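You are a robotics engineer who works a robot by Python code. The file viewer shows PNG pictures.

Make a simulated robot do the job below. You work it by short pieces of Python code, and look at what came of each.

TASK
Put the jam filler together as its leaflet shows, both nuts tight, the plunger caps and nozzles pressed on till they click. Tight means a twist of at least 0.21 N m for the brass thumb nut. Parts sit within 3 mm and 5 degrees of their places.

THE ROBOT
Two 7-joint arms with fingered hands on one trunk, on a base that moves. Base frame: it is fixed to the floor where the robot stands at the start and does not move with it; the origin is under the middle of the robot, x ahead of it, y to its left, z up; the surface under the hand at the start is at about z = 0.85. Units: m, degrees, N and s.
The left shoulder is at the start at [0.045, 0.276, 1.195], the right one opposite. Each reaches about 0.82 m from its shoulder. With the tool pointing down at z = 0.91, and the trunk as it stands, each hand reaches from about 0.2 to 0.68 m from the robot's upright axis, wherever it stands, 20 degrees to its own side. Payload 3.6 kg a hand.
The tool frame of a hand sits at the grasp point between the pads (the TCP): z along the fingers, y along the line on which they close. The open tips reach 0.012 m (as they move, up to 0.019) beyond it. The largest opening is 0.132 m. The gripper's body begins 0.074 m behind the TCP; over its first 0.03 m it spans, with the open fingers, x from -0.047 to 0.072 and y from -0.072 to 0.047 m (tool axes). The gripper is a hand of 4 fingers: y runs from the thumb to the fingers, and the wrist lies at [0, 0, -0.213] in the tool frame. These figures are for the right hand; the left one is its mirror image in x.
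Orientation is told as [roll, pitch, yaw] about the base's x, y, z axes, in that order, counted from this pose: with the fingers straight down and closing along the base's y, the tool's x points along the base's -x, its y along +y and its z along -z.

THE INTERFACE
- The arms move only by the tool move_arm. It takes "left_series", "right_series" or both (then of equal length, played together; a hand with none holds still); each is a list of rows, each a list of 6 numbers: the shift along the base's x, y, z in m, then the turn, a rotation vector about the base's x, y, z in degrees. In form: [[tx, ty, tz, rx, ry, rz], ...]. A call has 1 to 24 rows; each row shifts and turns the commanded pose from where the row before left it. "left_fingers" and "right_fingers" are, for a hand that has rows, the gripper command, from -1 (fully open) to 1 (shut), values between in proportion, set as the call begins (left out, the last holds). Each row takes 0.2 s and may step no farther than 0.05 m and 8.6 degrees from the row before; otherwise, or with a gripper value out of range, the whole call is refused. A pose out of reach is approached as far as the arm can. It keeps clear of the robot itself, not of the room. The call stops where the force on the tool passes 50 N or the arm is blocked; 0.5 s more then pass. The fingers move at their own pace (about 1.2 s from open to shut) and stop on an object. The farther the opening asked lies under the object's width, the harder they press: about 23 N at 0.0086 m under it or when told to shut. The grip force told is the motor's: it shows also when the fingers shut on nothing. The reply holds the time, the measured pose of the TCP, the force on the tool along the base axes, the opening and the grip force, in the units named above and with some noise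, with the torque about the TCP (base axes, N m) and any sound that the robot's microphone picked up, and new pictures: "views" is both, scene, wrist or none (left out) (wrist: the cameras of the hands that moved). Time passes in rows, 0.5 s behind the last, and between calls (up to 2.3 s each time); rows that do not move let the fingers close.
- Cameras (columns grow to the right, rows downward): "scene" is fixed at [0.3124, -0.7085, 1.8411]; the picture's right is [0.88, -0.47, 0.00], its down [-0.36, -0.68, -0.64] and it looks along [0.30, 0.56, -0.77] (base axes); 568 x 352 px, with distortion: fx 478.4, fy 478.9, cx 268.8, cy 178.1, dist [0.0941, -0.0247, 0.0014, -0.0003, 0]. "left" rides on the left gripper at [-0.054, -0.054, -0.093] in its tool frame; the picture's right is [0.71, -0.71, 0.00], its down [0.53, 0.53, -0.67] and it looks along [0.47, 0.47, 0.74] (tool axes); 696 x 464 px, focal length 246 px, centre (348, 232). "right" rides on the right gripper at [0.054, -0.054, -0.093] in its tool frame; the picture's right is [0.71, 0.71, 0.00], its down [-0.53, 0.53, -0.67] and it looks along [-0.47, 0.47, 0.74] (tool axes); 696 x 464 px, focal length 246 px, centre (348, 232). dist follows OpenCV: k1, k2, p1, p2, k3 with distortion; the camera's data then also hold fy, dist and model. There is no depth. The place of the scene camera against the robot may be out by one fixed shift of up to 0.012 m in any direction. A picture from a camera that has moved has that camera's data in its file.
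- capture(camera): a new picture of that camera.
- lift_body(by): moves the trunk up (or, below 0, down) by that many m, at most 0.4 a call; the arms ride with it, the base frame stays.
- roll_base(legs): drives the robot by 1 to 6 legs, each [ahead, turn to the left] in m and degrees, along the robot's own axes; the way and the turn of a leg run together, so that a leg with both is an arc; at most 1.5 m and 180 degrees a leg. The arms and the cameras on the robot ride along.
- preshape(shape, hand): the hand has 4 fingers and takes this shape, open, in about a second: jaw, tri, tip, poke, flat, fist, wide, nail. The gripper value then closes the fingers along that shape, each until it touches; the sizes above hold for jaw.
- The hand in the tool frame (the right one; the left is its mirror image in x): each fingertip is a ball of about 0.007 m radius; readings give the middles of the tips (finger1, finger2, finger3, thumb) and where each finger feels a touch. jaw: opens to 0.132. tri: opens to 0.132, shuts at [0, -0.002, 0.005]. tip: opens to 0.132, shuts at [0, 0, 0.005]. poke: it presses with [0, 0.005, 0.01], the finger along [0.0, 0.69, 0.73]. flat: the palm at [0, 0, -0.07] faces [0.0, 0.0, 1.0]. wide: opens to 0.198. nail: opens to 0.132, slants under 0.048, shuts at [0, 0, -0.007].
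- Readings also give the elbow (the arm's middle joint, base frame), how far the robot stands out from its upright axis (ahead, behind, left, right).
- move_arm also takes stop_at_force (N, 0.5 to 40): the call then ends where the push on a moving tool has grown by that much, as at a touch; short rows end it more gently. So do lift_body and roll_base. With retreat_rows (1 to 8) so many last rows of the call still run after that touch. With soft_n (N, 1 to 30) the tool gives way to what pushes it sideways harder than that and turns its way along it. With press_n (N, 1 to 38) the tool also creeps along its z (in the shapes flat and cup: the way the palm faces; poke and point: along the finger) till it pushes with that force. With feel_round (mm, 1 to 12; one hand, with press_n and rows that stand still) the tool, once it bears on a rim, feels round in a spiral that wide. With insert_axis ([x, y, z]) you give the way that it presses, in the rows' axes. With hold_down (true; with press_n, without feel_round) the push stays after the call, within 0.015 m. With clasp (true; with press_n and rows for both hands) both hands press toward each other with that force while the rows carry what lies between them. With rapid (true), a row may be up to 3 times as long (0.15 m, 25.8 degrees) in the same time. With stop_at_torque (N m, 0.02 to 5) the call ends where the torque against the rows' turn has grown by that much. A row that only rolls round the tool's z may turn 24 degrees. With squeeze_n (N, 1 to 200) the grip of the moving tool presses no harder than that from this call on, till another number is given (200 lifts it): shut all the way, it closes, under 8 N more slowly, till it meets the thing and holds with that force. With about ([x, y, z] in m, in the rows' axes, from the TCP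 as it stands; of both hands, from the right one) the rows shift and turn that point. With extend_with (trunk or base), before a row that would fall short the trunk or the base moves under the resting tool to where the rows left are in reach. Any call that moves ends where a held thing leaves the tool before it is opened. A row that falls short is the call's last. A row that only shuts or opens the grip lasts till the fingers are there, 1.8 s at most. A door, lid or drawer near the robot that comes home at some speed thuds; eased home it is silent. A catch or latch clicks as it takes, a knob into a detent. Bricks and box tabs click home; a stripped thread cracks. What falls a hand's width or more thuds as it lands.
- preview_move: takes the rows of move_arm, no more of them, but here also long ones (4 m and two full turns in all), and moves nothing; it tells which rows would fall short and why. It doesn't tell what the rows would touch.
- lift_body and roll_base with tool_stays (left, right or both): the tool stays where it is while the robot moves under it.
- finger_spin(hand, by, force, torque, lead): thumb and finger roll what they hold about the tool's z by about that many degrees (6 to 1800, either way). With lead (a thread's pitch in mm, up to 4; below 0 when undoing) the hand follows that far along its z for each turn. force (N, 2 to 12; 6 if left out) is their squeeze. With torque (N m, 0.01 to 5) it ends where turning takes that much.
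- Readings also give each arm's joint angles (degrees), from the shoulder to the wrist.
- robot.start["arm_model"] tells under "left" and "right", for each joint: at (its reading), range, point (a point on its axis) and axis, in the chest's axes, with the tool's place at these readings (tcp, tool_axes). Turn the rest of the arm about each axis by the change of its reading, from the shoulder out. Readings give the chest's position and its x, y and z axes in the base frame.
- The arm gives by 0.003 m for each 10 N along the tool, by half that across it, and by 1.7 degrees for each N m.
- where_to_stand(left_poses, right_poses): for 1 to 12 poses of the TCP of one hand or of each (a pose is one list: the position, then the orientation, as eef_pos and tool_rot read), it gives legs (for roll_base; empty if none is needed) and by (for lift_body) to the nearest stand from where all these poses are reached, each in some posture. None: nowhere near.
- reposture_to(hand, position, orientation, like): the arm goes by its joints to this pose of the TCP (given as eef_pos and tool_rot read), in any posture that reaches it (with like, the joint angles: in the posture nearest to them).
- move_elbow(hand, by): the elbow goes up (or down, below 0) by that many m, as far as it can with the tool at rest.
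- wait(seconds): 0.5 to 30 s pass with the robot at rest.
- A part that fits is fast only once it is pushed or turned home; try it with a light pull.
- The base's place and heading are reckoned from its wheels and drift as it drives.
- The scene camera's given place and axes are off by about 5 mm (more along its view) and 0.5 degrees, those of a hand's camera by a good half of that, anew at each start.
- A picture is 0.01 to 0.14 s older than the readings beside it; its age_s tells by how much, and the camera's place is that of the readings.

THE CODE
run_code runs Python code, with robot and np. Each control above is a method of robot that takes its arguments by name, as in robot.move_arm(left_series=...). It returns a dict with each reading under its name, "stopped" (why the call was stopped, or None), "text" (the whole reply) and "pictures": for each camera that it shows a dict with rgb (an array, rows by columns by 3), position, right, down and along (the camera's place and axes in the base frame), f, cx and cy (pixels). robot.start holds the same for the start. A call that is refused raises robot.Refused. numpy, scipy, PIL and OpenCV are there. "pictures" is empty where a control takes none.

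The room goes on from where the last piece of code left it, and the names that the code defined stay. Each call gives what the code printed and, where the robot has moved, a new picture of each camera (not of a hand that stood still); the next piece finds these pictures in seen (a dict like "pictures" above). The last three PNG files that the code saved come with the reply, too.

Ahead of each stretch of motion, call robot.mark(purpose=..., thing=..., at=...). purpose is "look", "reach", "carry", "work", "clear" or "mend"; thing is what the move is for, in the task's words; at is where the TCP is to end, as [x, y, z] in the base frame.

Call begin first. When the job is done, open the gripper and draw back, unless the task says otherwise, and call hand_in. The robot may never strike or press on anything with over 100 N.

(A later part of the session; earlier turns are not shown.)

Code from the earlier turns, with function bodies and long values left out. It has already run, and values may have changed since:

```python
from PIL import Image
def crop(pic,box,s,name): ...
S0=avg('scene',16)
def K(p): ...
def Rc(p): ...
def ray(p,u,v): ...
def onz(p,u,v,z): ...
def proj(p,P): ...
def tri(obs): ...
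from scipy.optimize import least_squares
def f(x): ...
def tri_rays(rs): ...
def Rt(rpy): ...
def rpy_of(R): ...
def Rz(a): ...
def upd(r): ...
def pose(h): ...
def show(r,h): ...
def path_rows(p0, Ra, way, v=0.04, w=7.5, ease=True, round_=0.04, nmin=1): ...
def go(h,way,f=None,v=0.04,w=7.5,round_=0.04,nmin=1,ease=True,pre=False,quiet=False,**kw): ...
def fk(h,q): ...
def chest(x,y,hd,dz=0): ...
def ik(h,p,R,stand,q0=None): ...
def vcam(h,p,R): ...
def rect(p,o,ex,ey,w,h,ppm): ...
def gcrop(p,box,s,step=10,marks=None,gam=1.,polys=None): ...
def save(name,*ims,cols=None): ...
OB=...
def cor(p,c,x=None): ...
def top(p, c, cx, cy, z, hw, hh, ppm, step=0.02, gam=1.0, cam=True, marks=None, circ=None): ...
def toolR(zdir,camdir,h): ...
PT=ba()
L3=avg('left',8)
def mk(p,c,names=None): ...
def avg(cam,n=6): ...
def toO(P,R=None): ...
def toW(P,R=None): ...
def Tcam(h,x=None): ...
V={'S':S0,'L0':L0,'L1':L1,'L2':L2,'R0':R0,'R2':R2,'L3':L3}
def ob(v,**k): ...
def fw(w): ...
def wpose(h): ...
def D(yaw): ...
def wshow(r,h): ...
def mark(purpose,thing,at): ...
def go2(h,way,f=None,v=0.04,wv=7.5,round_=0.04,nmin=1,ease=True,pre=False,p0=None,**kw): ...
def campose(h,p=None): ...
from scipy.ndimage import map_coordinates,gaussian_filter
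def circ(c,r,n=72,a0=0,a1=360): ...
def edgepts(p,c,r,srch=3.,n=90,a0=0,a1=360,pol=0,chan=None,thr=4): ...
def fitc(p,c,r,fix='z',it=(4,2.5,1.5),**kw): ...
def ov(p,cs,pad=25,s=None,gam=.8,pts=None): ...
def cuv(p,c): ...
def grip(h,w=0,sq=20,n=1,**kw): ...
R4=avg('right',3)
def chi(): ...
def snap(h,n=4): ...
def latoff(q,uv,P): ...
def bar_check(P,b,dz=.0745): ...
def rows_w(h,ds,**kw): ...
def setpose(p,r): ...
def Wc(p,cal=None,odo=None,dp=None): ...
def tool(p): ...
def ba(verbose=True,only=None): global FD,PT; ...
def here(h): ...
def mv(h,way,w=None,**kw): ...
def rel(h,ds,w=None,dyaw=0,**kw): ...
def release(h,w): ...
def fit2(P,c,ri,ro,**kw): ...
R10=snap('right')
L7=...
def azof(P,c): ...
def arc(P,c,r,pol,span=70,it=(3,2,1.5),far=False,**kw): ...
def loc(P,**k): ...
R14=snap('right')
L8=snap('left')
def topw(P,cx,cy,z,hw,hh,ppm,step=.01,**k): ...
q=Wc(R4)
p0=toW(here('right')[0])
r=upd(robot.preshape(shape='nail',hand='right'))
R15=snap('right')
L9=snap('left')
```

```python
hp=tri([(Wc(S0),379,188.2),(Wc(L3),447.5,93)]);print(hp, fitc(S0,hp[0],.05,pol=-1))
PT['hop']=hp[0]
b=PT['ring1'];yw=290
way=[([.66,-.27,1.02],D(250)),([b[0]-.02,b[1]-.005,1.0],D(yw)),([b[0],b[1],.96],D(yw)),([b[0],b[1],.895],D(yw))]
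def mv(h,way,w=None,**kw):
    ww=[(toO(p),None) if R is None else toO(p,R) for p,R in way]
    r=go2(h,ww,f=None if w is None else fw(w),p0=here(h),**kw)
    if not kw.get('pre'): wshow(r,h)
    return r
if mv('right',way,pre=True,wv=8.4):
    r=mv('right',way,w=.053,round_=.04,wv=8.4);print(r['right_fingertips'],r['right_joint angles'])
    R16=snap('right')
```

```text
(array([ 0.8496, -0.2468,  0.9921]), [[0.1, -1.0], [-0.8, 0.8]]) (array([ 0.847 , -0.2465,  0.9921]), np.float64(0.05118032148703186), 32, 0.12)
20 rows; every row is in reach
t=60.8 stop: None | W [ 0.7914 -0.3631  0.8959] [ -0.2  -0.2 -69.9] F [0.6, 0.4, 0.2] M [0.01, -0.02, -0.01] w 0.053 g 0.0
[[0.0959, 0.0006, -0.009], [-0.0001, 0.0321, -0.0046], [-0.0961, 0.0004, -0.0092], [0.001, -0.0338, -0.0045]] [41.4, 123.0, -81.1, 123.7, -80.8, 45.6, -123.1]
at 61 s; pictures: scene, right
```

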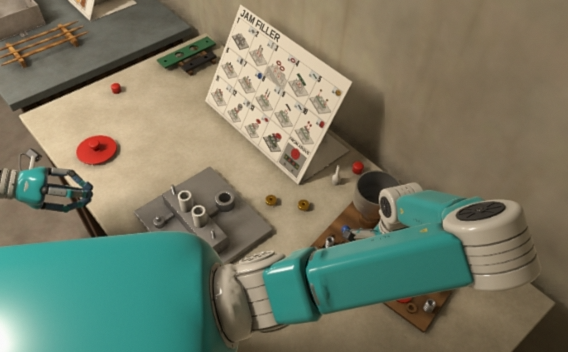

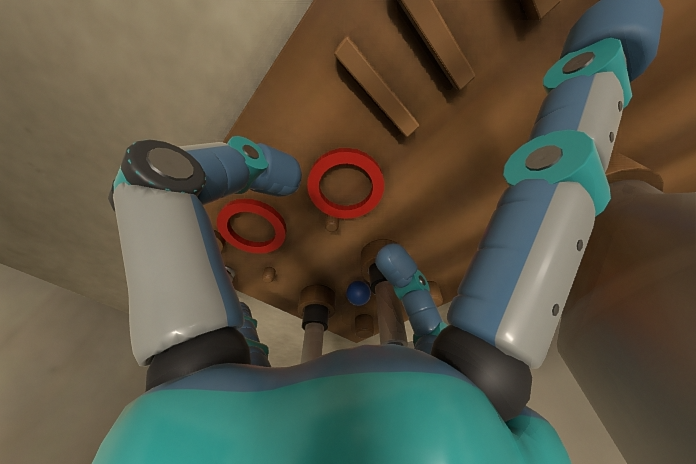

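```python
RED=[1,-1,0]
def ringfit(P,c):
    a=fitc(P,c,.0222,pol=-1,chan=RED,it=(8,4,2,1.5));b=fitc(P,a[0],.0155,pol=1,chan=RED);k=(.0377)/(a[1]+b[1]);o=Wc(P)['position'];c1=(a[0]+b[0])/2
    return c1,o+(c1-o)*k,(round(a[1],5),round(b[1],5),a[2],b[2],a[3],b[3])
c=ringfit(R16,PT['ring1']);t,Rr=tool(R16);print(c,t)
c2=ringfit(R16,PT['ring2']);print(c2)
tips=[c[0]+Rz(a)@[.096,0,0] for a in(110,-70)]+[c[0]+Rz(a)@[.033,0,0] for a in(20,200)]
save('a.png',topw(R16,.80,-.37,.865,.13,.09,5500,.02,gam=.6,circ=[[p[0],p[1],.009] for p in tips]))
save('b.png',topw(S0,.78,-.36,.865,.16,.10,4500,.02,gam=.7,circ=[[p[0],p[1],.009] for p in tips]))
```

```text
(array([ 0.7954, -0.3643,  0.8633]), array([ 0.7954, -0.3643,  0.8634]), (np.float64(0.0222), np.float64(0.01552), 72, 85, 0.07, 0.03)) [ 0.7913 -0.3631  0.8958]
(array([ 0.7982, -0.4351,  0.8634]), array([ 0.7982, -0.4351,  0.8634]), (np.float64(0.02216), np.float64(0.01555), 82, 85, 0.08, 0.05))
at 61 s; pictures: a.png, b.png
```

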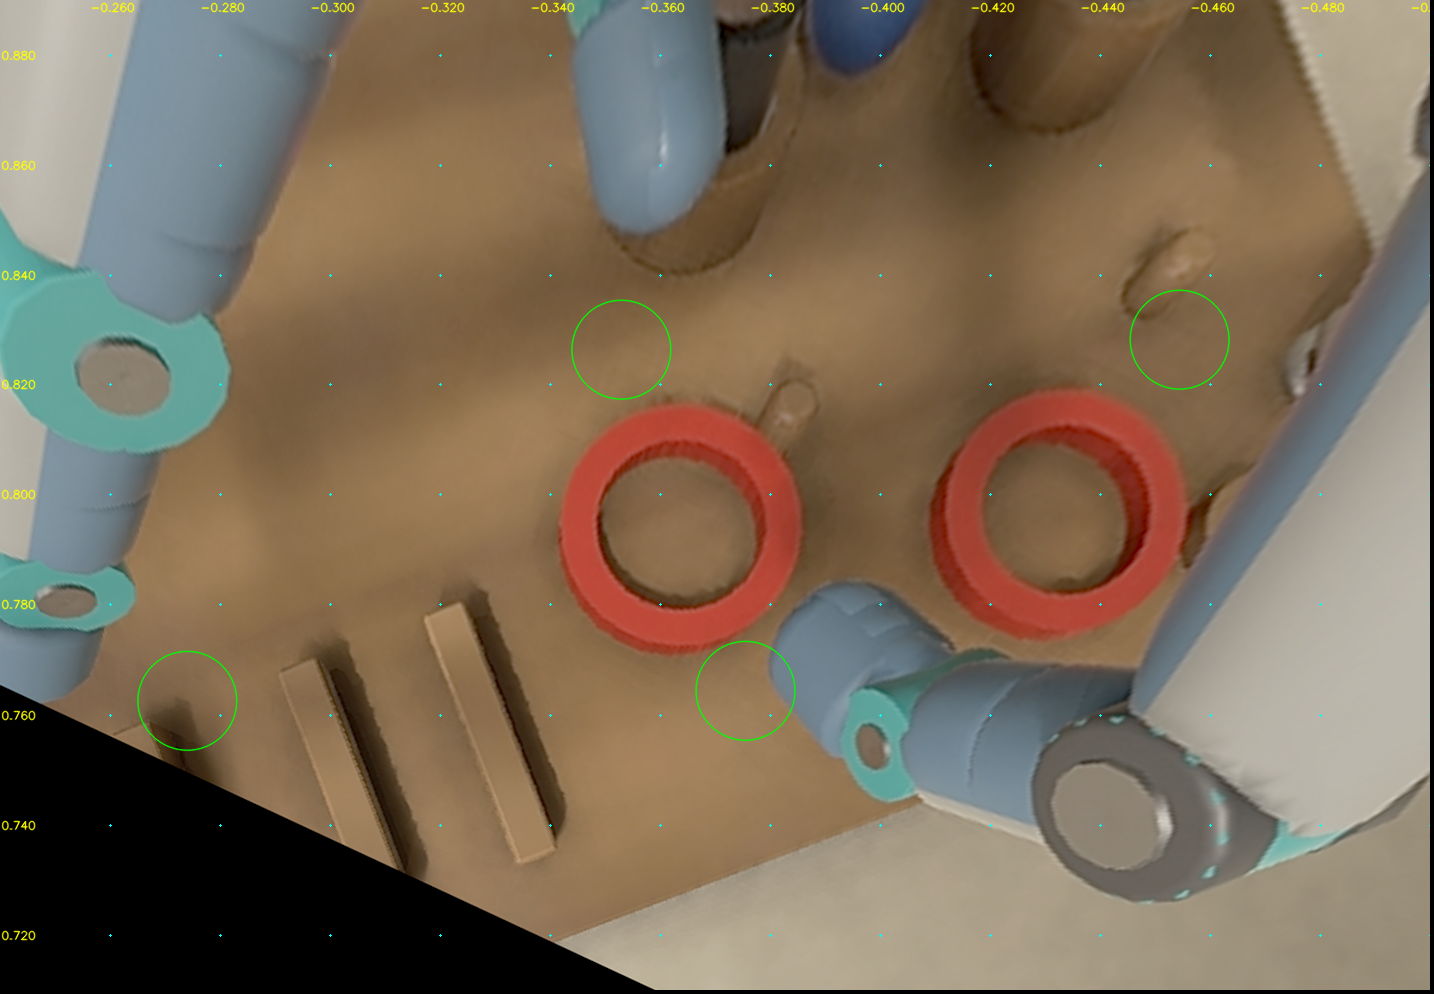

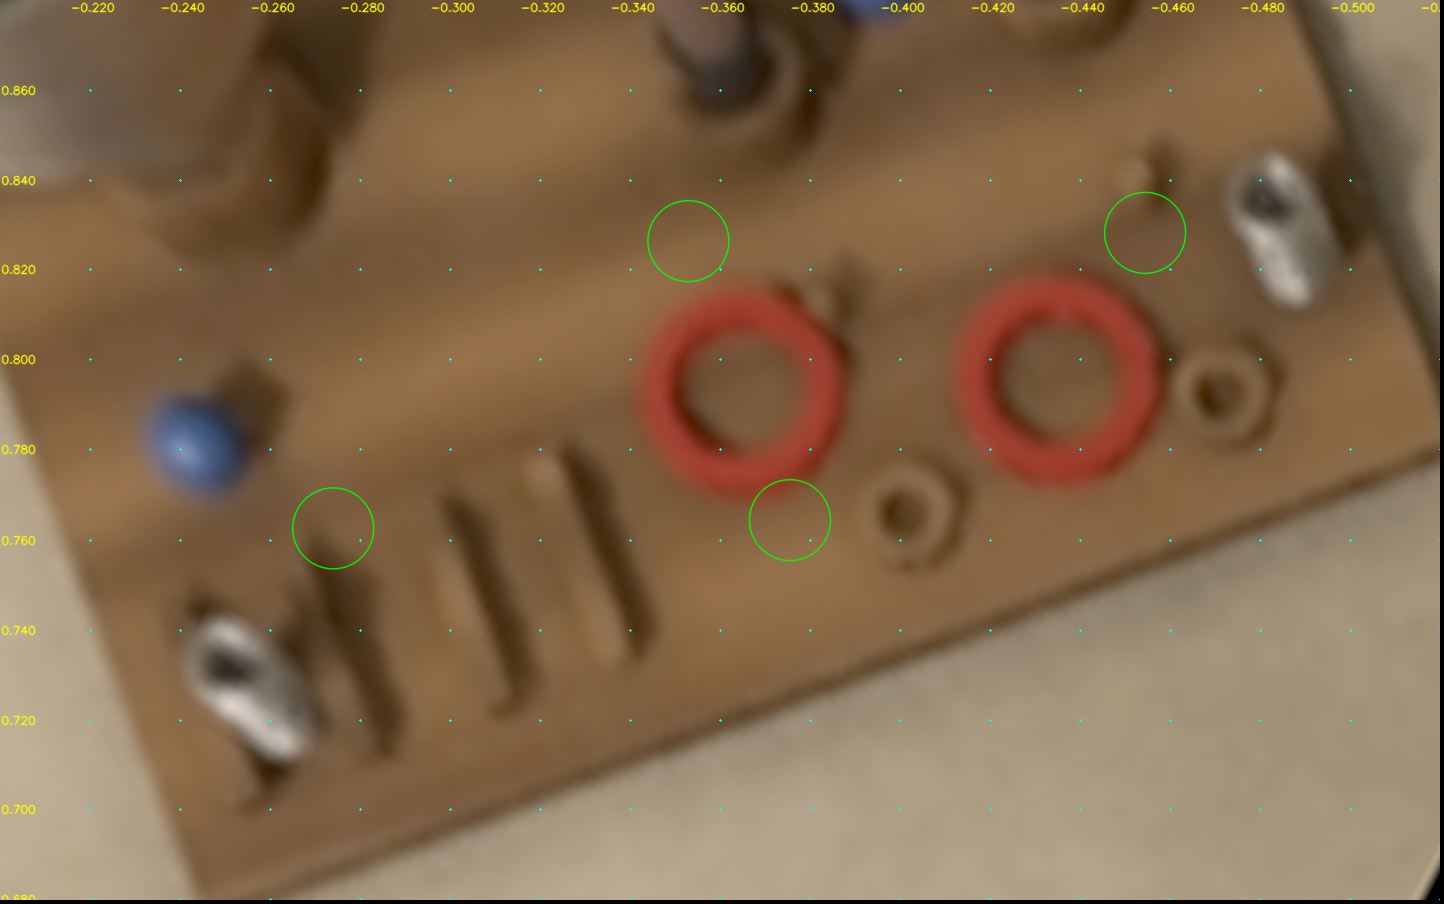

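```python
V['R16']=R16;ob('R16',ring1=cuv(R16,c[0]),ring2=cuv(R16,c2[0]))
V['R10']=R10
c10=fit2(R10,PT['bar2'],.0111,.0149);ob('R10',bar2=cuv(R10,c10[0]))
def ballfit(P,c,r=.009,chan=[-1,0,1],it=(6,3,1.5),fixr=False):
    q=Wc(P);o=q['position'];im=gaussian_filter(P['rgb'].astype(float)@np.array(chan,float),.6);d=np.array(c)-o;dist=np.linalg.norm(d);d/=dist;al=np.arcsin(r/dist)
    for sr in it:
        e1=np.cross(d,[0,0,1.]);e1/=np.linalg.norm(e1);e2=np.cross(d,e1);E=[]
        for a in np.radians(np.arange(0,360,5)):
            e=np.cos(a)*e1+np.sin(a)*e2;ss=al+np.arange(-sr,sr,.1)/q['f'];D_=np.cos(ss)[:,None]*d+np.sin(ss)[:,None]*e
            U=proj(q,o+D_)-.5;g=-np.gradient(map_coordinates(im,[U[:,1],U[:,0]],order=3,prefilter=False),.1);j=np.argmax(g)
            if 1<j<len(ss)-2 and g[j]>3: E.append(D_[j])
        E=np.array(E)
        def f(x):
            dd=d+x[0]*e1+x[1]*e2;dd/=np.linalg.norm(dd);return (np.arccos(E@dd)-x[2])*q['f']
        s=least_squares(f,[0,0,al],loss='cauchy',f_scale=.3,x_scale=.001);d=d+s.x[0]*e1+s.x[1]*e2;d/=np.linalg.norm(d);al=s.x[2]
    return o+d*dist,dist*np.sin(al),len(E),np.median(abs(s.fun)).round(2)
for v in('R3','R4','R10','R16'):
    bf=ballfit(V[v],PT['ball2']);print(v,bf);OB['ball2'][v]=cuv(V[v],bf[0])
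ba(False,['ring1','ring2','ball2','bar2']);print([V[v]['dp'] for v in('R3','R4','R10','R16')])
c=ringfit(R16,PT['ring1']);t,Rr=tool(R16);print(c,t)
d=c[0]-t;print(d)
r=rel('right',[[d[0],d[1],-.012],[d[0],d[1],d[2]+.005]],dyaw=-1,v=.012,round_=.005)
R17=snap('right');c=ringfit(R17,PT['ring1']);t,Rr=tool(R17);print(c,t,Rr.T@(c[1]-t))
```

```text
R3 (array([ 0.8846, -0.3955,  0.8703]), np.float64(0.009695784212590118), 72, np.float64(0.1))
R4 (array([ 0.8849, -0.3957,  0.8702]), np.float64(0.009708438307164108), 72, np.float64(0.01))
R10 (array([ 0.8846, -0.3953,  0.8706]), np.float64(0.00967214364983989), 72, np.float64(0.1))
R16 (array([ 0.885 , -0.3953,  0.8705]), np.float64(0.00951203304508566), 72, np.float64(0.1))
scene [ 6.283  -1.9863  3.3606] [-0.6069  0.4098  0.5018]
left [ 1.6657 -0.1111  0.8653] [ 0.0448 -0.0183 -0.1287]
right [1.6483 0.6783 3.7721] [-0.0797  0.0831  0.3085]
odo 1 [-0.0041  0.0035] -1.4641576562510947
ring1 [ 0.7934 -0.3641  0.8638] {}
ring2 [ 0.7959 -0.4346  0.8641] {}
bar2 [ 0.9421 -0.415   0.9441] {}
ball2 [ 0.8844 -0.396   0.8698] {}
[array([ 0.0005,  0.0001, -0.0003]), array([ 0.0004,  0.0002, -0.0003]), array([ 0.0004, -0.0003, -0.0001]), array([-0.0009, -0.    , -0.0001])]
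(array([ 0.7934, -0.3642,  0.8638]), array([ 0.7936, -0.3643,  0.8633]), (np.float64(0.0221), np.float64(0.01545), 72, 85, 0.07, 0.03)) [ 0.79   -0.3633  0.8957]
[ 0.0033 -0.0009 -0.0319]
t=61.9 stop: None | W [ 0.7954 -0.3665  0.8693] [ -0.2  -0.3 -71. ] F [0.1, 0.2, -0.3] M [-0.04, 0.01, -0.02] w 0.053 g 0.1
(array([ 0.794 , -0.365 ,  0.8638]), array([ 0.7943, -0.3652,  0.8635]), (np.float64(0.02205), np.float64(0.0155), 86, 90, 0.05, 0.0)) [ 0.7948 -0.3656  0.869 ] [ 0.0006 -0.0004  0.0055]
at 62 s; pictures: scene, right
```

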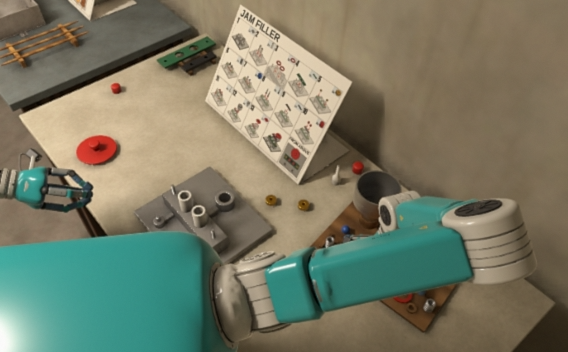

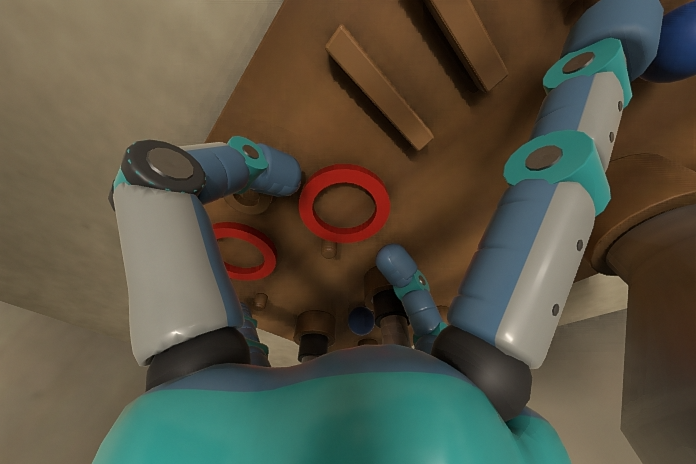

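```python
r=rows_w('right',[[0,0,-.003],[0,0,0],[0,0,0]],press_n=3)
print(r['right_fingertips'])
r=rows_w('right',[[0,0,0]]*2,press_n=3,w=0,squeeze_n=5)
print(r['right_fingertips'])
R18=snap('right');c=ringfit(R18,PT['ring1']);t,Rr=tool(R18);print(c,t,Rr.T@(c[1]-t))
save('a.png',gcrop(R18,(240,120,460,300),5,gam=.7))
```

```text
t=62.8 stop: None | W [ 0.7941 -0.3647  0.8633] [ -0.1  -0.3 -70.9] F [0.4, 0.6, 0.5] M [0.01, -0.03, 0.04] w 0.053 g 0.1
[[0.0959, 0.0006, -0.009], [-0.0001, 0.0321, -0.0046], [-0.0961, 0.0004, -0.0092], [0.001, -0.0338, -0.0045]]
t=65.3 stop: None | W [ 0.7948 -0.3645  0.8628] [ -0.1  -0.2 -70.9] F [0.3, 0.7, 4.2] M [0.01, 0.02, -0.02] w 0.0389 g 5.3
    right_touch [[0.0874, 0.0003, 0.003], [0.0044, 0.0172, -0.0006], [-0.0853, -0.0001, 0.0036], [-0.002, -0.0256, -0.0007]]
[[0.0871, -0.0003, -0.0013], [0.0004, 0.0208, -0.0068], [-0.0857, -0.0001, -0.0017], [0.0002, -0.0301, -0.0053]]
(array([ 0.79  , -0.3651,  0.8638]), array([ 0.7903, -0.3653,  0.8634]), (np.float64(0.02203), np.float64(0.01549), 76, 90, 0.08, 0.05)) [ 0.7941 -0.3643  0.8626] [ 0.0003 -0.004  -0.0008]
at 65 s; pictures: scene, right, a.png
```

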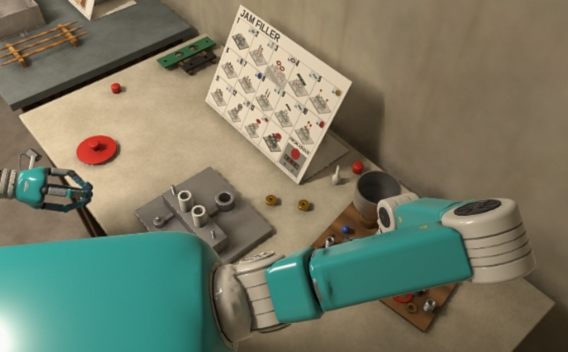

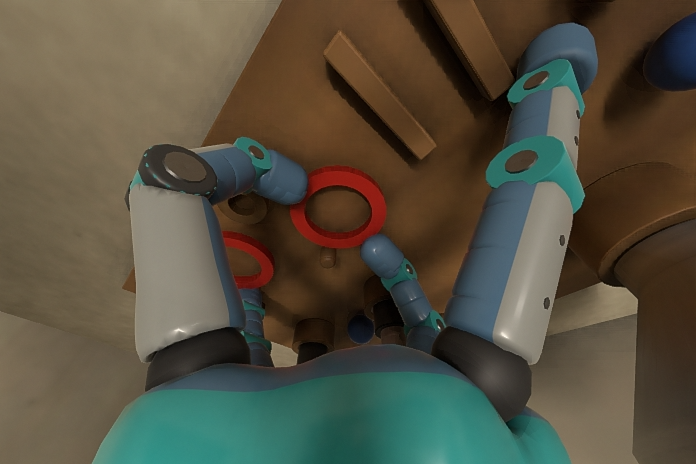

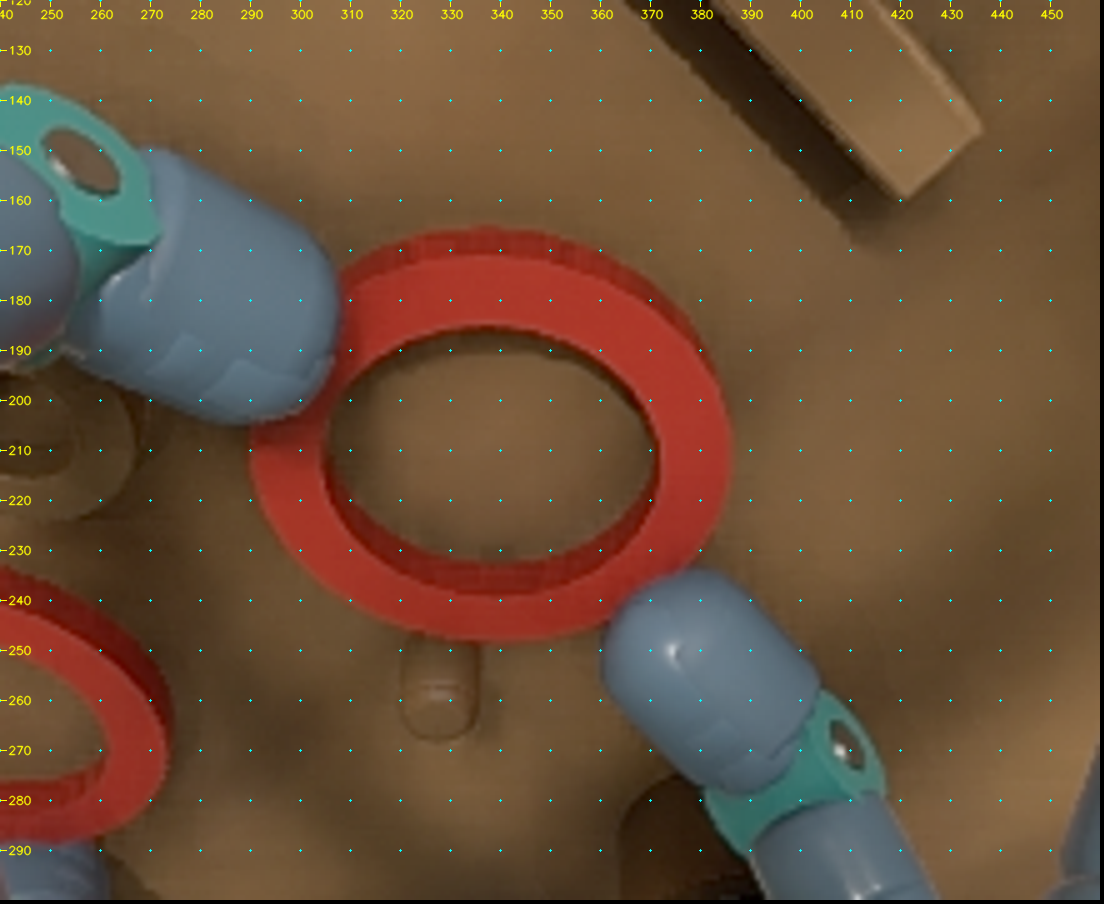

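```python
mark('carry','sealing ring',[PT['b1'][0],PT['b1'][1],.91])
r=rows_w('right',[[0,0,.004],[0,0,.008]]);print(r['right_fingertips'])
R19=snap('right');t,Rr=tool(R19)
save('a.png',gcrop(R19,(240,120,460,300),5,gam=.7))
```

```text
t=66.2 stop: None | W [ 0.7938 -0.3634  0.8741] [ -0.1  -0.3 -70.9] F [0.1, -0.2, -0.4] M [-0.03, -0.01, -0.02] w 0.0389 g 5.4
    right_touch [None, [0.0044, 0.0181, -0.0001], None, [-0.0018, -0.0267, -0.0003]]
[[0.0805, -0.0004, 0.0022], [0.0004, 0.0208, -0.0068], [-0.0792, -0.0003, 0.0021], [0.0002, -0.0301, -0.0053]]
at 66 s; pictures: scene, right, a.png
```

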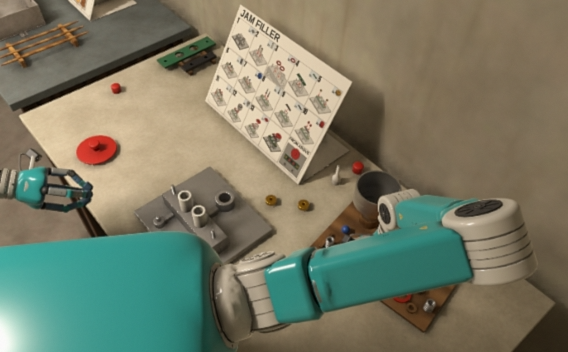

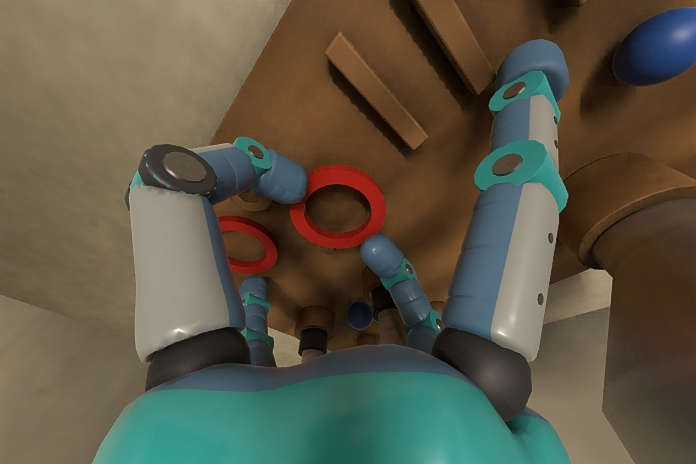

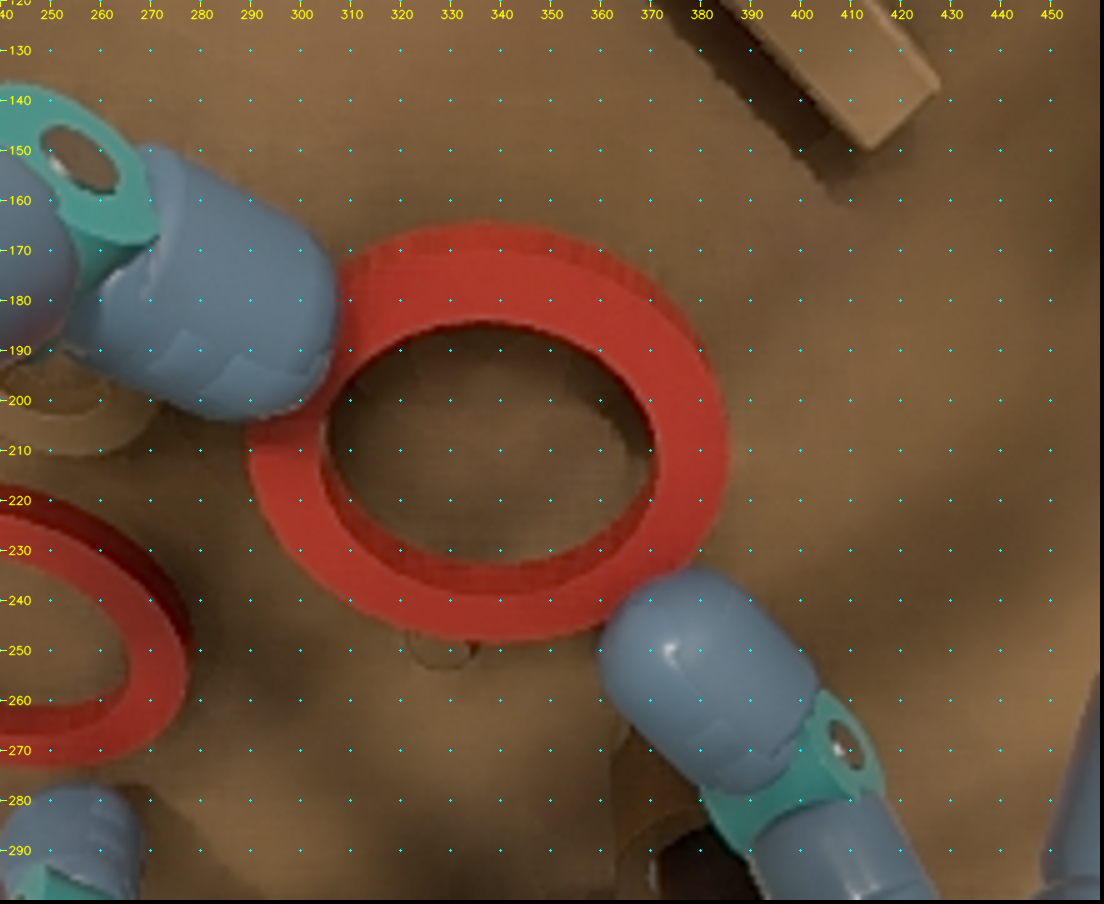

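```python
def fit5(P,c,radii,pols,chan=None,its=(3,2,1.2),n0=(0,0)):
    q=Wc(P);o=q['position'];im=P['rgb'].astype(float)
    g0=gaussian_filter(im@np.array(chan if chan is not None else [1/3]*3,float),.6)
    x=np.r_[c,n0].astype(float)
    def fr(x):
        n=np.array([x[3],x[4],1.]);n/=np.linalg.norm(n);a=np.cross([0,1.,0],n);a/=np.linalg.norm(a);return n,a,np.cross(n,a)
    for sr in its:
        n,a,b=fr(x);E=[];RR=[]
        for r,pol in zip(radii,pols):
            for th in np.radians(np.arange(0,360,4)):
                e=np.cos(th)*a+np.sin(th)*b;e2=np.cos(th+.02)*a+np.sin(th+.02)*b
                u,u2,u3=proj(q,[x[:3]+r*e,x[:3]+r*e2,x[:3]+1.02*r*e]);T=u2-u;N=np.array([T[1],-T[0]]);N/=np.linalg.norm(N);N*=np.sign(N@(u3-u))
                s=np.arange(-sr-.5,sr+.5,.1);U=u+s[:,None]*N-.5;g=pol*np.gradient(map_coordinates(g0,[U[:,1],U[:,0]],order=3,prefilter=False),.1);j=np.argmax(g)
                if 2<j<len(s)-3 and g[j]>4: E.append(ray(q,*(u+s[j]*N))[1]);RR.append(r)
        E=np.array(E);RR=np.array(RR)
        def f(x):
            n,a,b=fr(x);Pp=o+E*(((x[:3]-o)@n)/(E@n))[:,None];return (np.linalg.norm(Pp-x[:3],axis=1)-RR)*1000
        s=least_squares(f,x,loss='cauchy',f_scale=.15,x_scale=[.001]*3+[.03]*2);x=s.x
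    return x[:3],np.degrees(x[3:]),len(E),np.median(abs(s.fun)).round(2)
def heldring(P):
    t,Rr=tool(P);f=fit5(P,t+Rr@HR,[.02205,.0155],[-1,1],RED);print('ring in tool',Rr.T@(f[0]-t),'tilt(world nx,ny)',f[1],f[2:]);return f
HR=np.array([.0003,-.004,-.0008])
heldring(R18);heldring(R19)
r=rel('right',[[-.003,0,.04],[-.01,0,.115]],v=.022,round_=.02);print(r['right_fingertips'])
R20=snap('right');heldring(R20)
```

```text
ring in tool [ 0.0003 -0.004  -0.0008] tilt(world nx,ny) [-0.6144  0.0427] (166, np.float64(0.05))
ring in tool [ 0.0003 -0.0043 -0.0007] tilt(world nx,ny) [-1.6229  0.5265] (150, np.float64(0.05))
t=68.1 stop: None | W [ 0.784  -0.3643  0.9893] [ -0.1  -0.3 -70.9] F [0.1, 0.5, 0.4] M [-0.02, -0.03, -0.03] w 0.0389 g 5.3
    right_touch [None, [0.0043, 0.0155, -0.001], None, [-0.0027, -0.0274, 0.0002]]
[[0.0794, 0.0005, 0.0026], [-0.0001, 0.0203, -0.0079], [-0.0792, -0.0003, 0.0021], [0.0002, -0.0301, -0.0053]]
ring in tool [ 0.0004 -0.0045 -0.0007] tilt(world nx,ny) [-2.4553  1.1843] (112, np.float64(0.06))
at 68 s; pictures: scene, right
```

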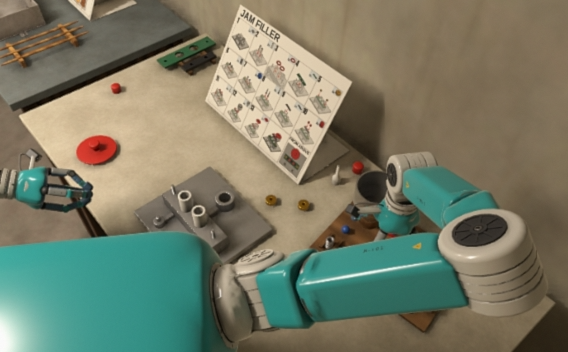

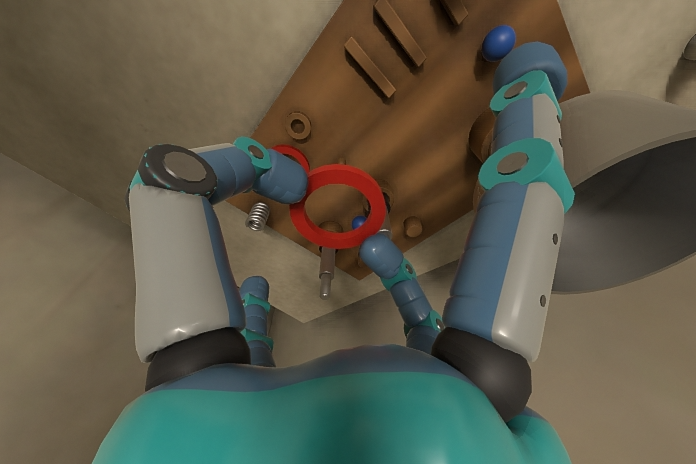

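```python
HR=np.array([.0004,-.0045,-.0007]);yw=236
b=np.r_[PT['b1'][:2],.951];tg=b+[0,0,.012]-D(yw)@HR;print(tg)
way=[([.68,-.27,1.0],D(275)),([tg[0]+.01,tg[1]-.01,.995],D(yw)),(tg,D(yw))]
if mv('right',way,pre=True,v=.035):
    r=mv('right',way,v=.035,round_=.03)
    R21=snap('right');L10=snap('left');fr=heldring(R21)
    save('a.png',gcrop(R21,(240,120,460,300),4,gam=.8),gcrop(L10,(320,40,440,160),6,gam=.8))
```

```text
[ 0.4676 -0.0356  0.9623]
15 rows; every row is in reach
t=71.7 stop: None | W [ 0.4674 -0.0362  0.9624] [  -0.     0.2 -124.1] F [-0.4, 0.1, -0.8] M [0.0, 0.01, -0.04] w 0.0387 g 4.8
    right_touch [None, [0.0037, 0.016, -0.001], None, [-0.0042, -0.0266, 0.0]]
ring in tool [ 0.0007 -0.0045 -0.0006] tilt(world nx,ny) [-0.733   2.0585] (140, np.float64(0.06))
at 72 s; pictures: scene, right, a.png
```

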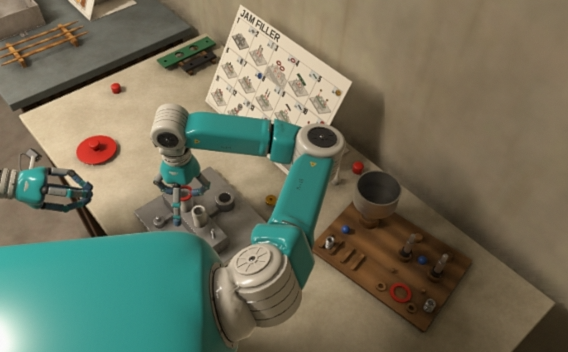

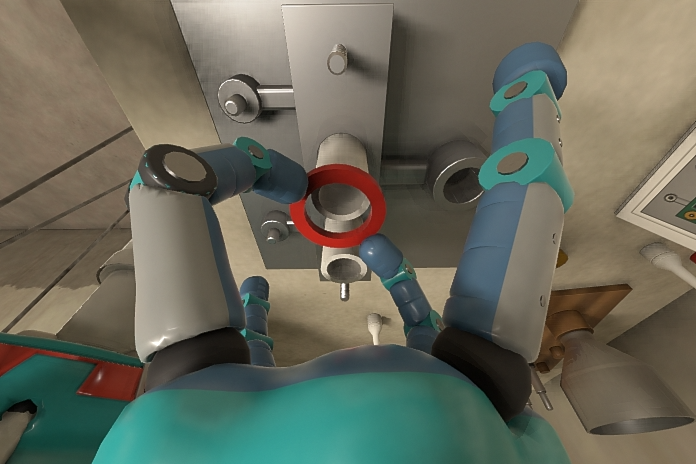

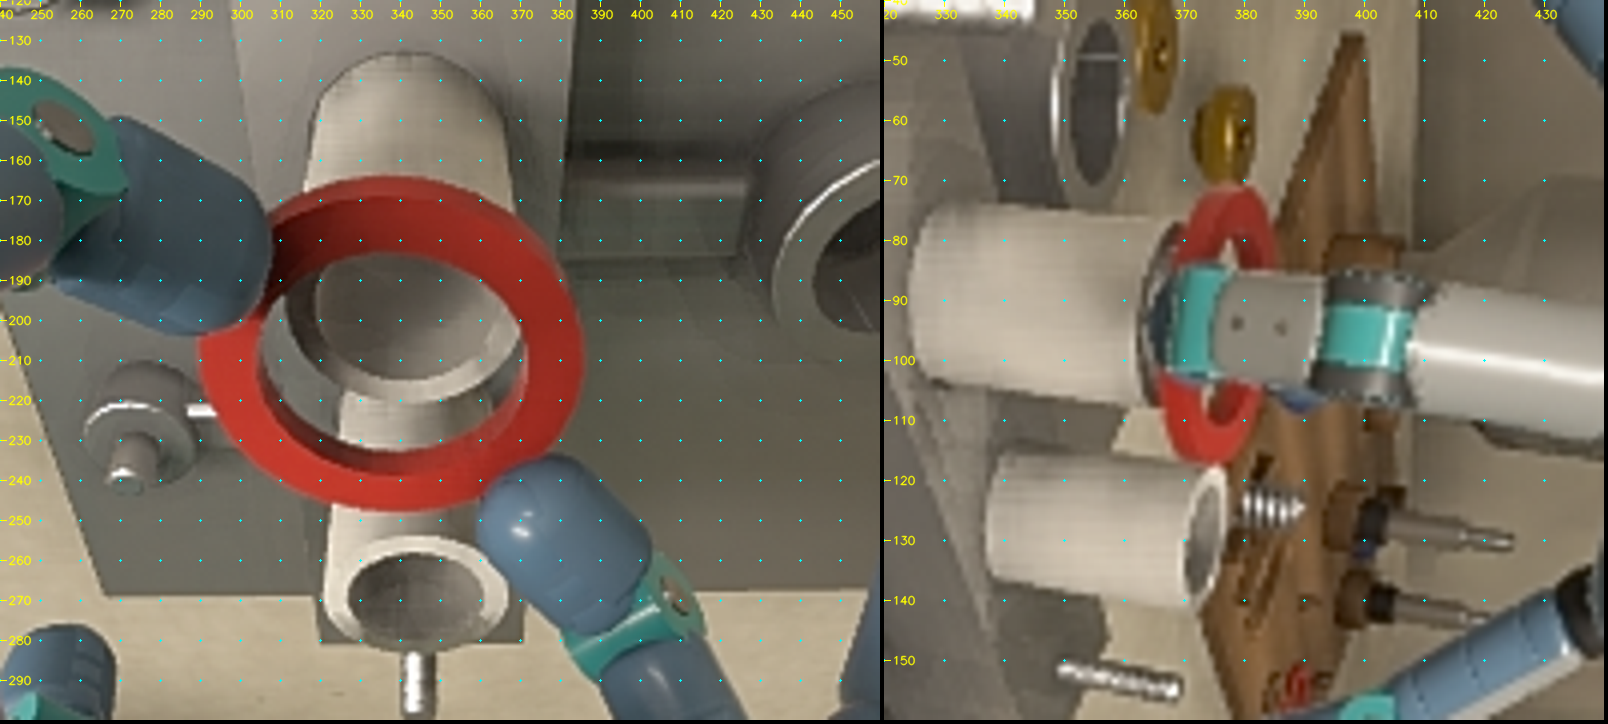

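```python
q=Wc(R21)
save('a.png',gcrop(R21,(210,0,410,135),5,gam=.8,marks=mk(Wc(R21)|{'rgb':0},'right')*0-9),gcrop(R21,(255,205,385,310),5,gam=.8))
print({n:np.round(proj(q,PT[n])[0],1).tolist() for n in('studL','studR','bFL','bBL','spigL','spigR','bFR','bBR')})
bt=np.r_[PT['b1'][:2],.951]
a=arc(R21,bt,.0149,-1,far=True,span=75,it=(4,2,1.5));b=arc(R21,bt,.0111,1,far=True,span=75,it=(4,2,1.5));ft=arc(R21,PT['b1'],.0149,-1,span=70);print(a,b,ft,fr[0])
c=fit2(R21,np.r_[PT['b2'][:2],.951],.0111,.0149);print(c)
save('b.png',ov(R21,[a[:2],b[:2],ft[:2]]))
```

```text
{'studL': [337.4, 63.9], 'studR': [345.3, 298.4], 'bFL': [280.5, 7.0], 'bBL': [392.6, 3.1], 'spigL': [232.0, 108.6], 'spigR': [273.1, 240.0], 'bFR': [320.9, 281.0], 'bBR': [370.8, 280.2]}
(array([ 0.4639, -0.032 ,  0.951 ]), 0.0149, 46, 0.04) (array([ 0.4639, -0.032 ,  0.951 ]), 0.0111, 76, 0.06) (array([ 0.4633, -0.0322,  0.9068]), 0.0149, 79, 0.12) [ 0.4627 -0.0329  0.963 ]
(array([ 0.475 , -0.0866,  0.951 ]), array([ 0.475 , -0.0867,  0.9509]), (np.float64(0.01495), np.float64(0.01103), 64, 77, 0.07, 0.07))
at 72 s; pictures: a.png, b.png
```

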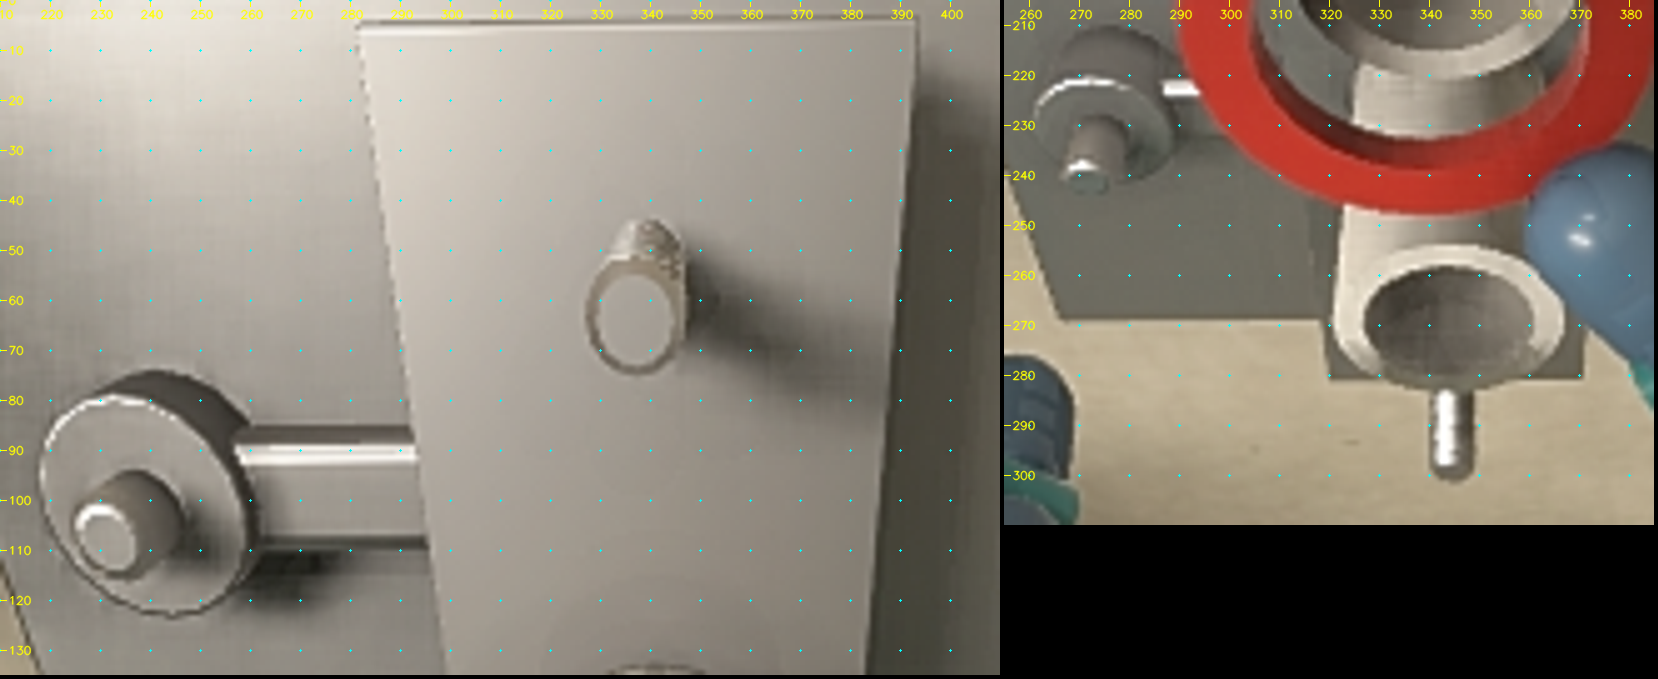

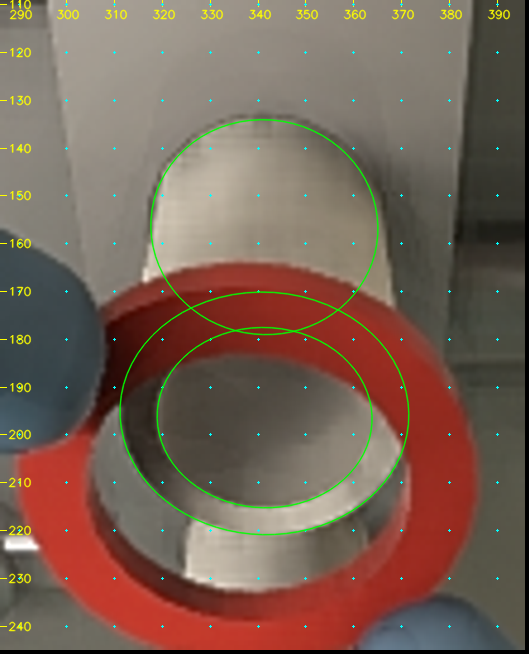

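```python
V['R21']=R21;ob('R21',studL=(337.2,63.9),studR=(344.6,298),bFL=(281.5,6.6),bBL=(393,4.3),spigL=(231.3,108.6),spigR=(272,241),bFR=(319.8,280.8),bBR=(370.8,280.5),pFR=(266.3,269))
def ringerr(P,bn):
    fr=heldring(P);bt=np.r_[PT[bn][:2],.951]
    a=arc(P,bt,.0149,-1,far=True,span=60,it=(3,2,1.5));b=arc(P,bt,.0111,1,far=True,span=75,it=(3,2,1.5));ft=arc(P,PT[bn],.0149,-1,span=70)
    print('rim',a[0],b[0],'foot',ft[0],'ring',fr[0],'err',(fr[0]-b[0])*1000);return fr[0]-b[0]
r=rows_w('right',[[.0012,.0009,-.003],[0,0,-.003]])
R22=snap('right');e=ringerr(R22,'b1')
save('a.png',gcrop(R22,(270,130,410,260),6,gam=.8))
```

```text
t=72.6 stop: None | W [ 0.4682 -0.0367  0.9574] [  -0.     0.2 -124.1] F [0.6, 0.6, -0.9] M [-0.02, -0.03, 0.01] w 0.0387 g 4.8
    right_touch [None, [0.0049, 0.0158, -0.0004], None, [-0.0043, -0.027, -0.0003]]
ring in tool [ 0.0006 -0.0045 -0.0005] tilt(world nx,ny) [-0.8341  1.9639] (144, np.float64(0.06))
rim [ 0.4642 -0.0325  0.951 ] [ 0.464  -0.0327  0.951 ] foot [ 0.4636 -0.0325  0.9068] ring [ 0.464  -0.0327  0.9574] err [ 0.0377 -0.0172  6.4144]
at 73 s; pictures: scene, right, a.png
```

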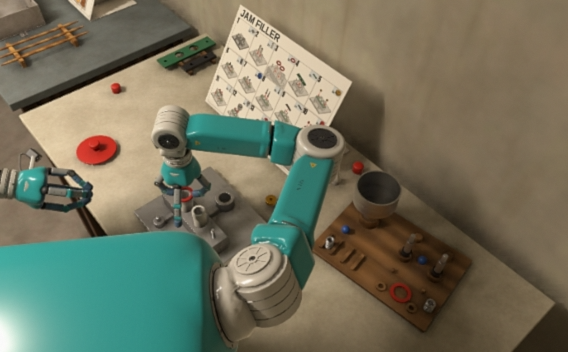

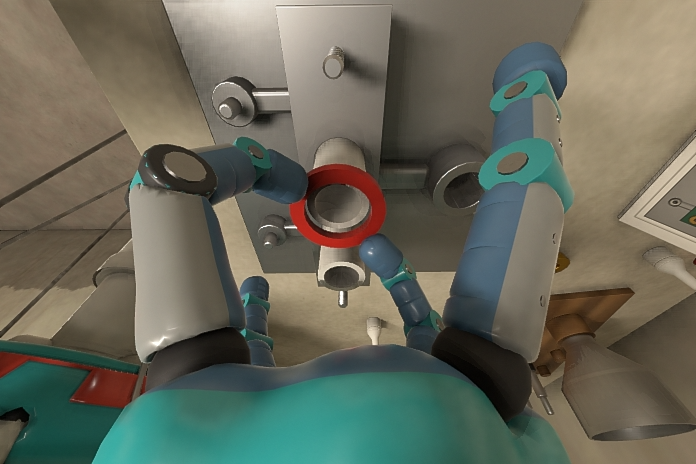

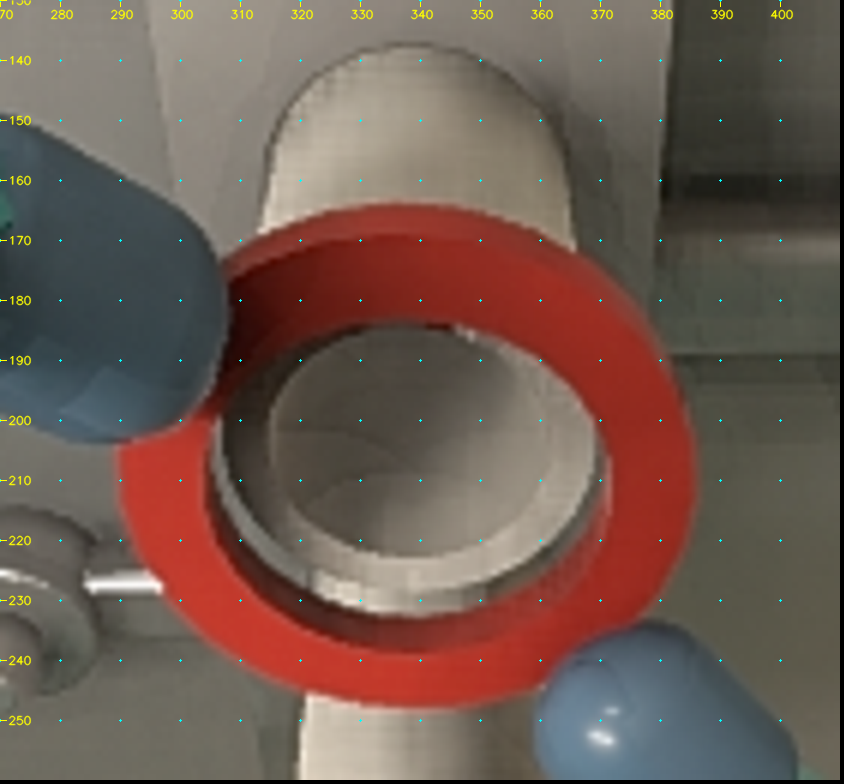

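```python
r=rows_w('right',[[0,0,-.002],[0,0,-.003],[0,0,-.004]]+[[0,0,-.005]]*8,stop_at_force=2.5)
R23=snap('right');L11=snap('left')
try: fr=heldring(R23);print(fr[0])
except Exception as ex_: print(ex_)
save('a.png',gcrop(R23,(240,120,460,320),4,gam=.8),gcrop(L11,(290,40,410,160),6,gam=.8))
```

```text
t=75.6 stop: stopped in row 11 (right hand): the force on the tool changed by as much as was asked; the commanded pose now lies on the row's line, as far along as the tool got | W [ 0.4703 -0.0361  0.9087] [  -0.     0.2 -124.1] F [0.2, -0.4, -0.1] M [-0.02, 0.02, -0.02] w 0.0387 g 5.2
   > stopped in row 11 (right hand): the force on the tool changed by as much as was asked; the commanded pose now lies on the row's line, as far along as the tool got
    right_touch [None, [0.0038, 0.0165, -0.0007], None, [-0.0034, -0.0264, 0.0002]]
ring in tool [ 0.0011 -0.0053 -0.0014] tilt(world nx,ny) [-1.314  -1.8873] (85, np.float64(0.08))
[ 0.4662 -0.0317  0.9102]
at 76 s; pictures: scene, right, a.png
```

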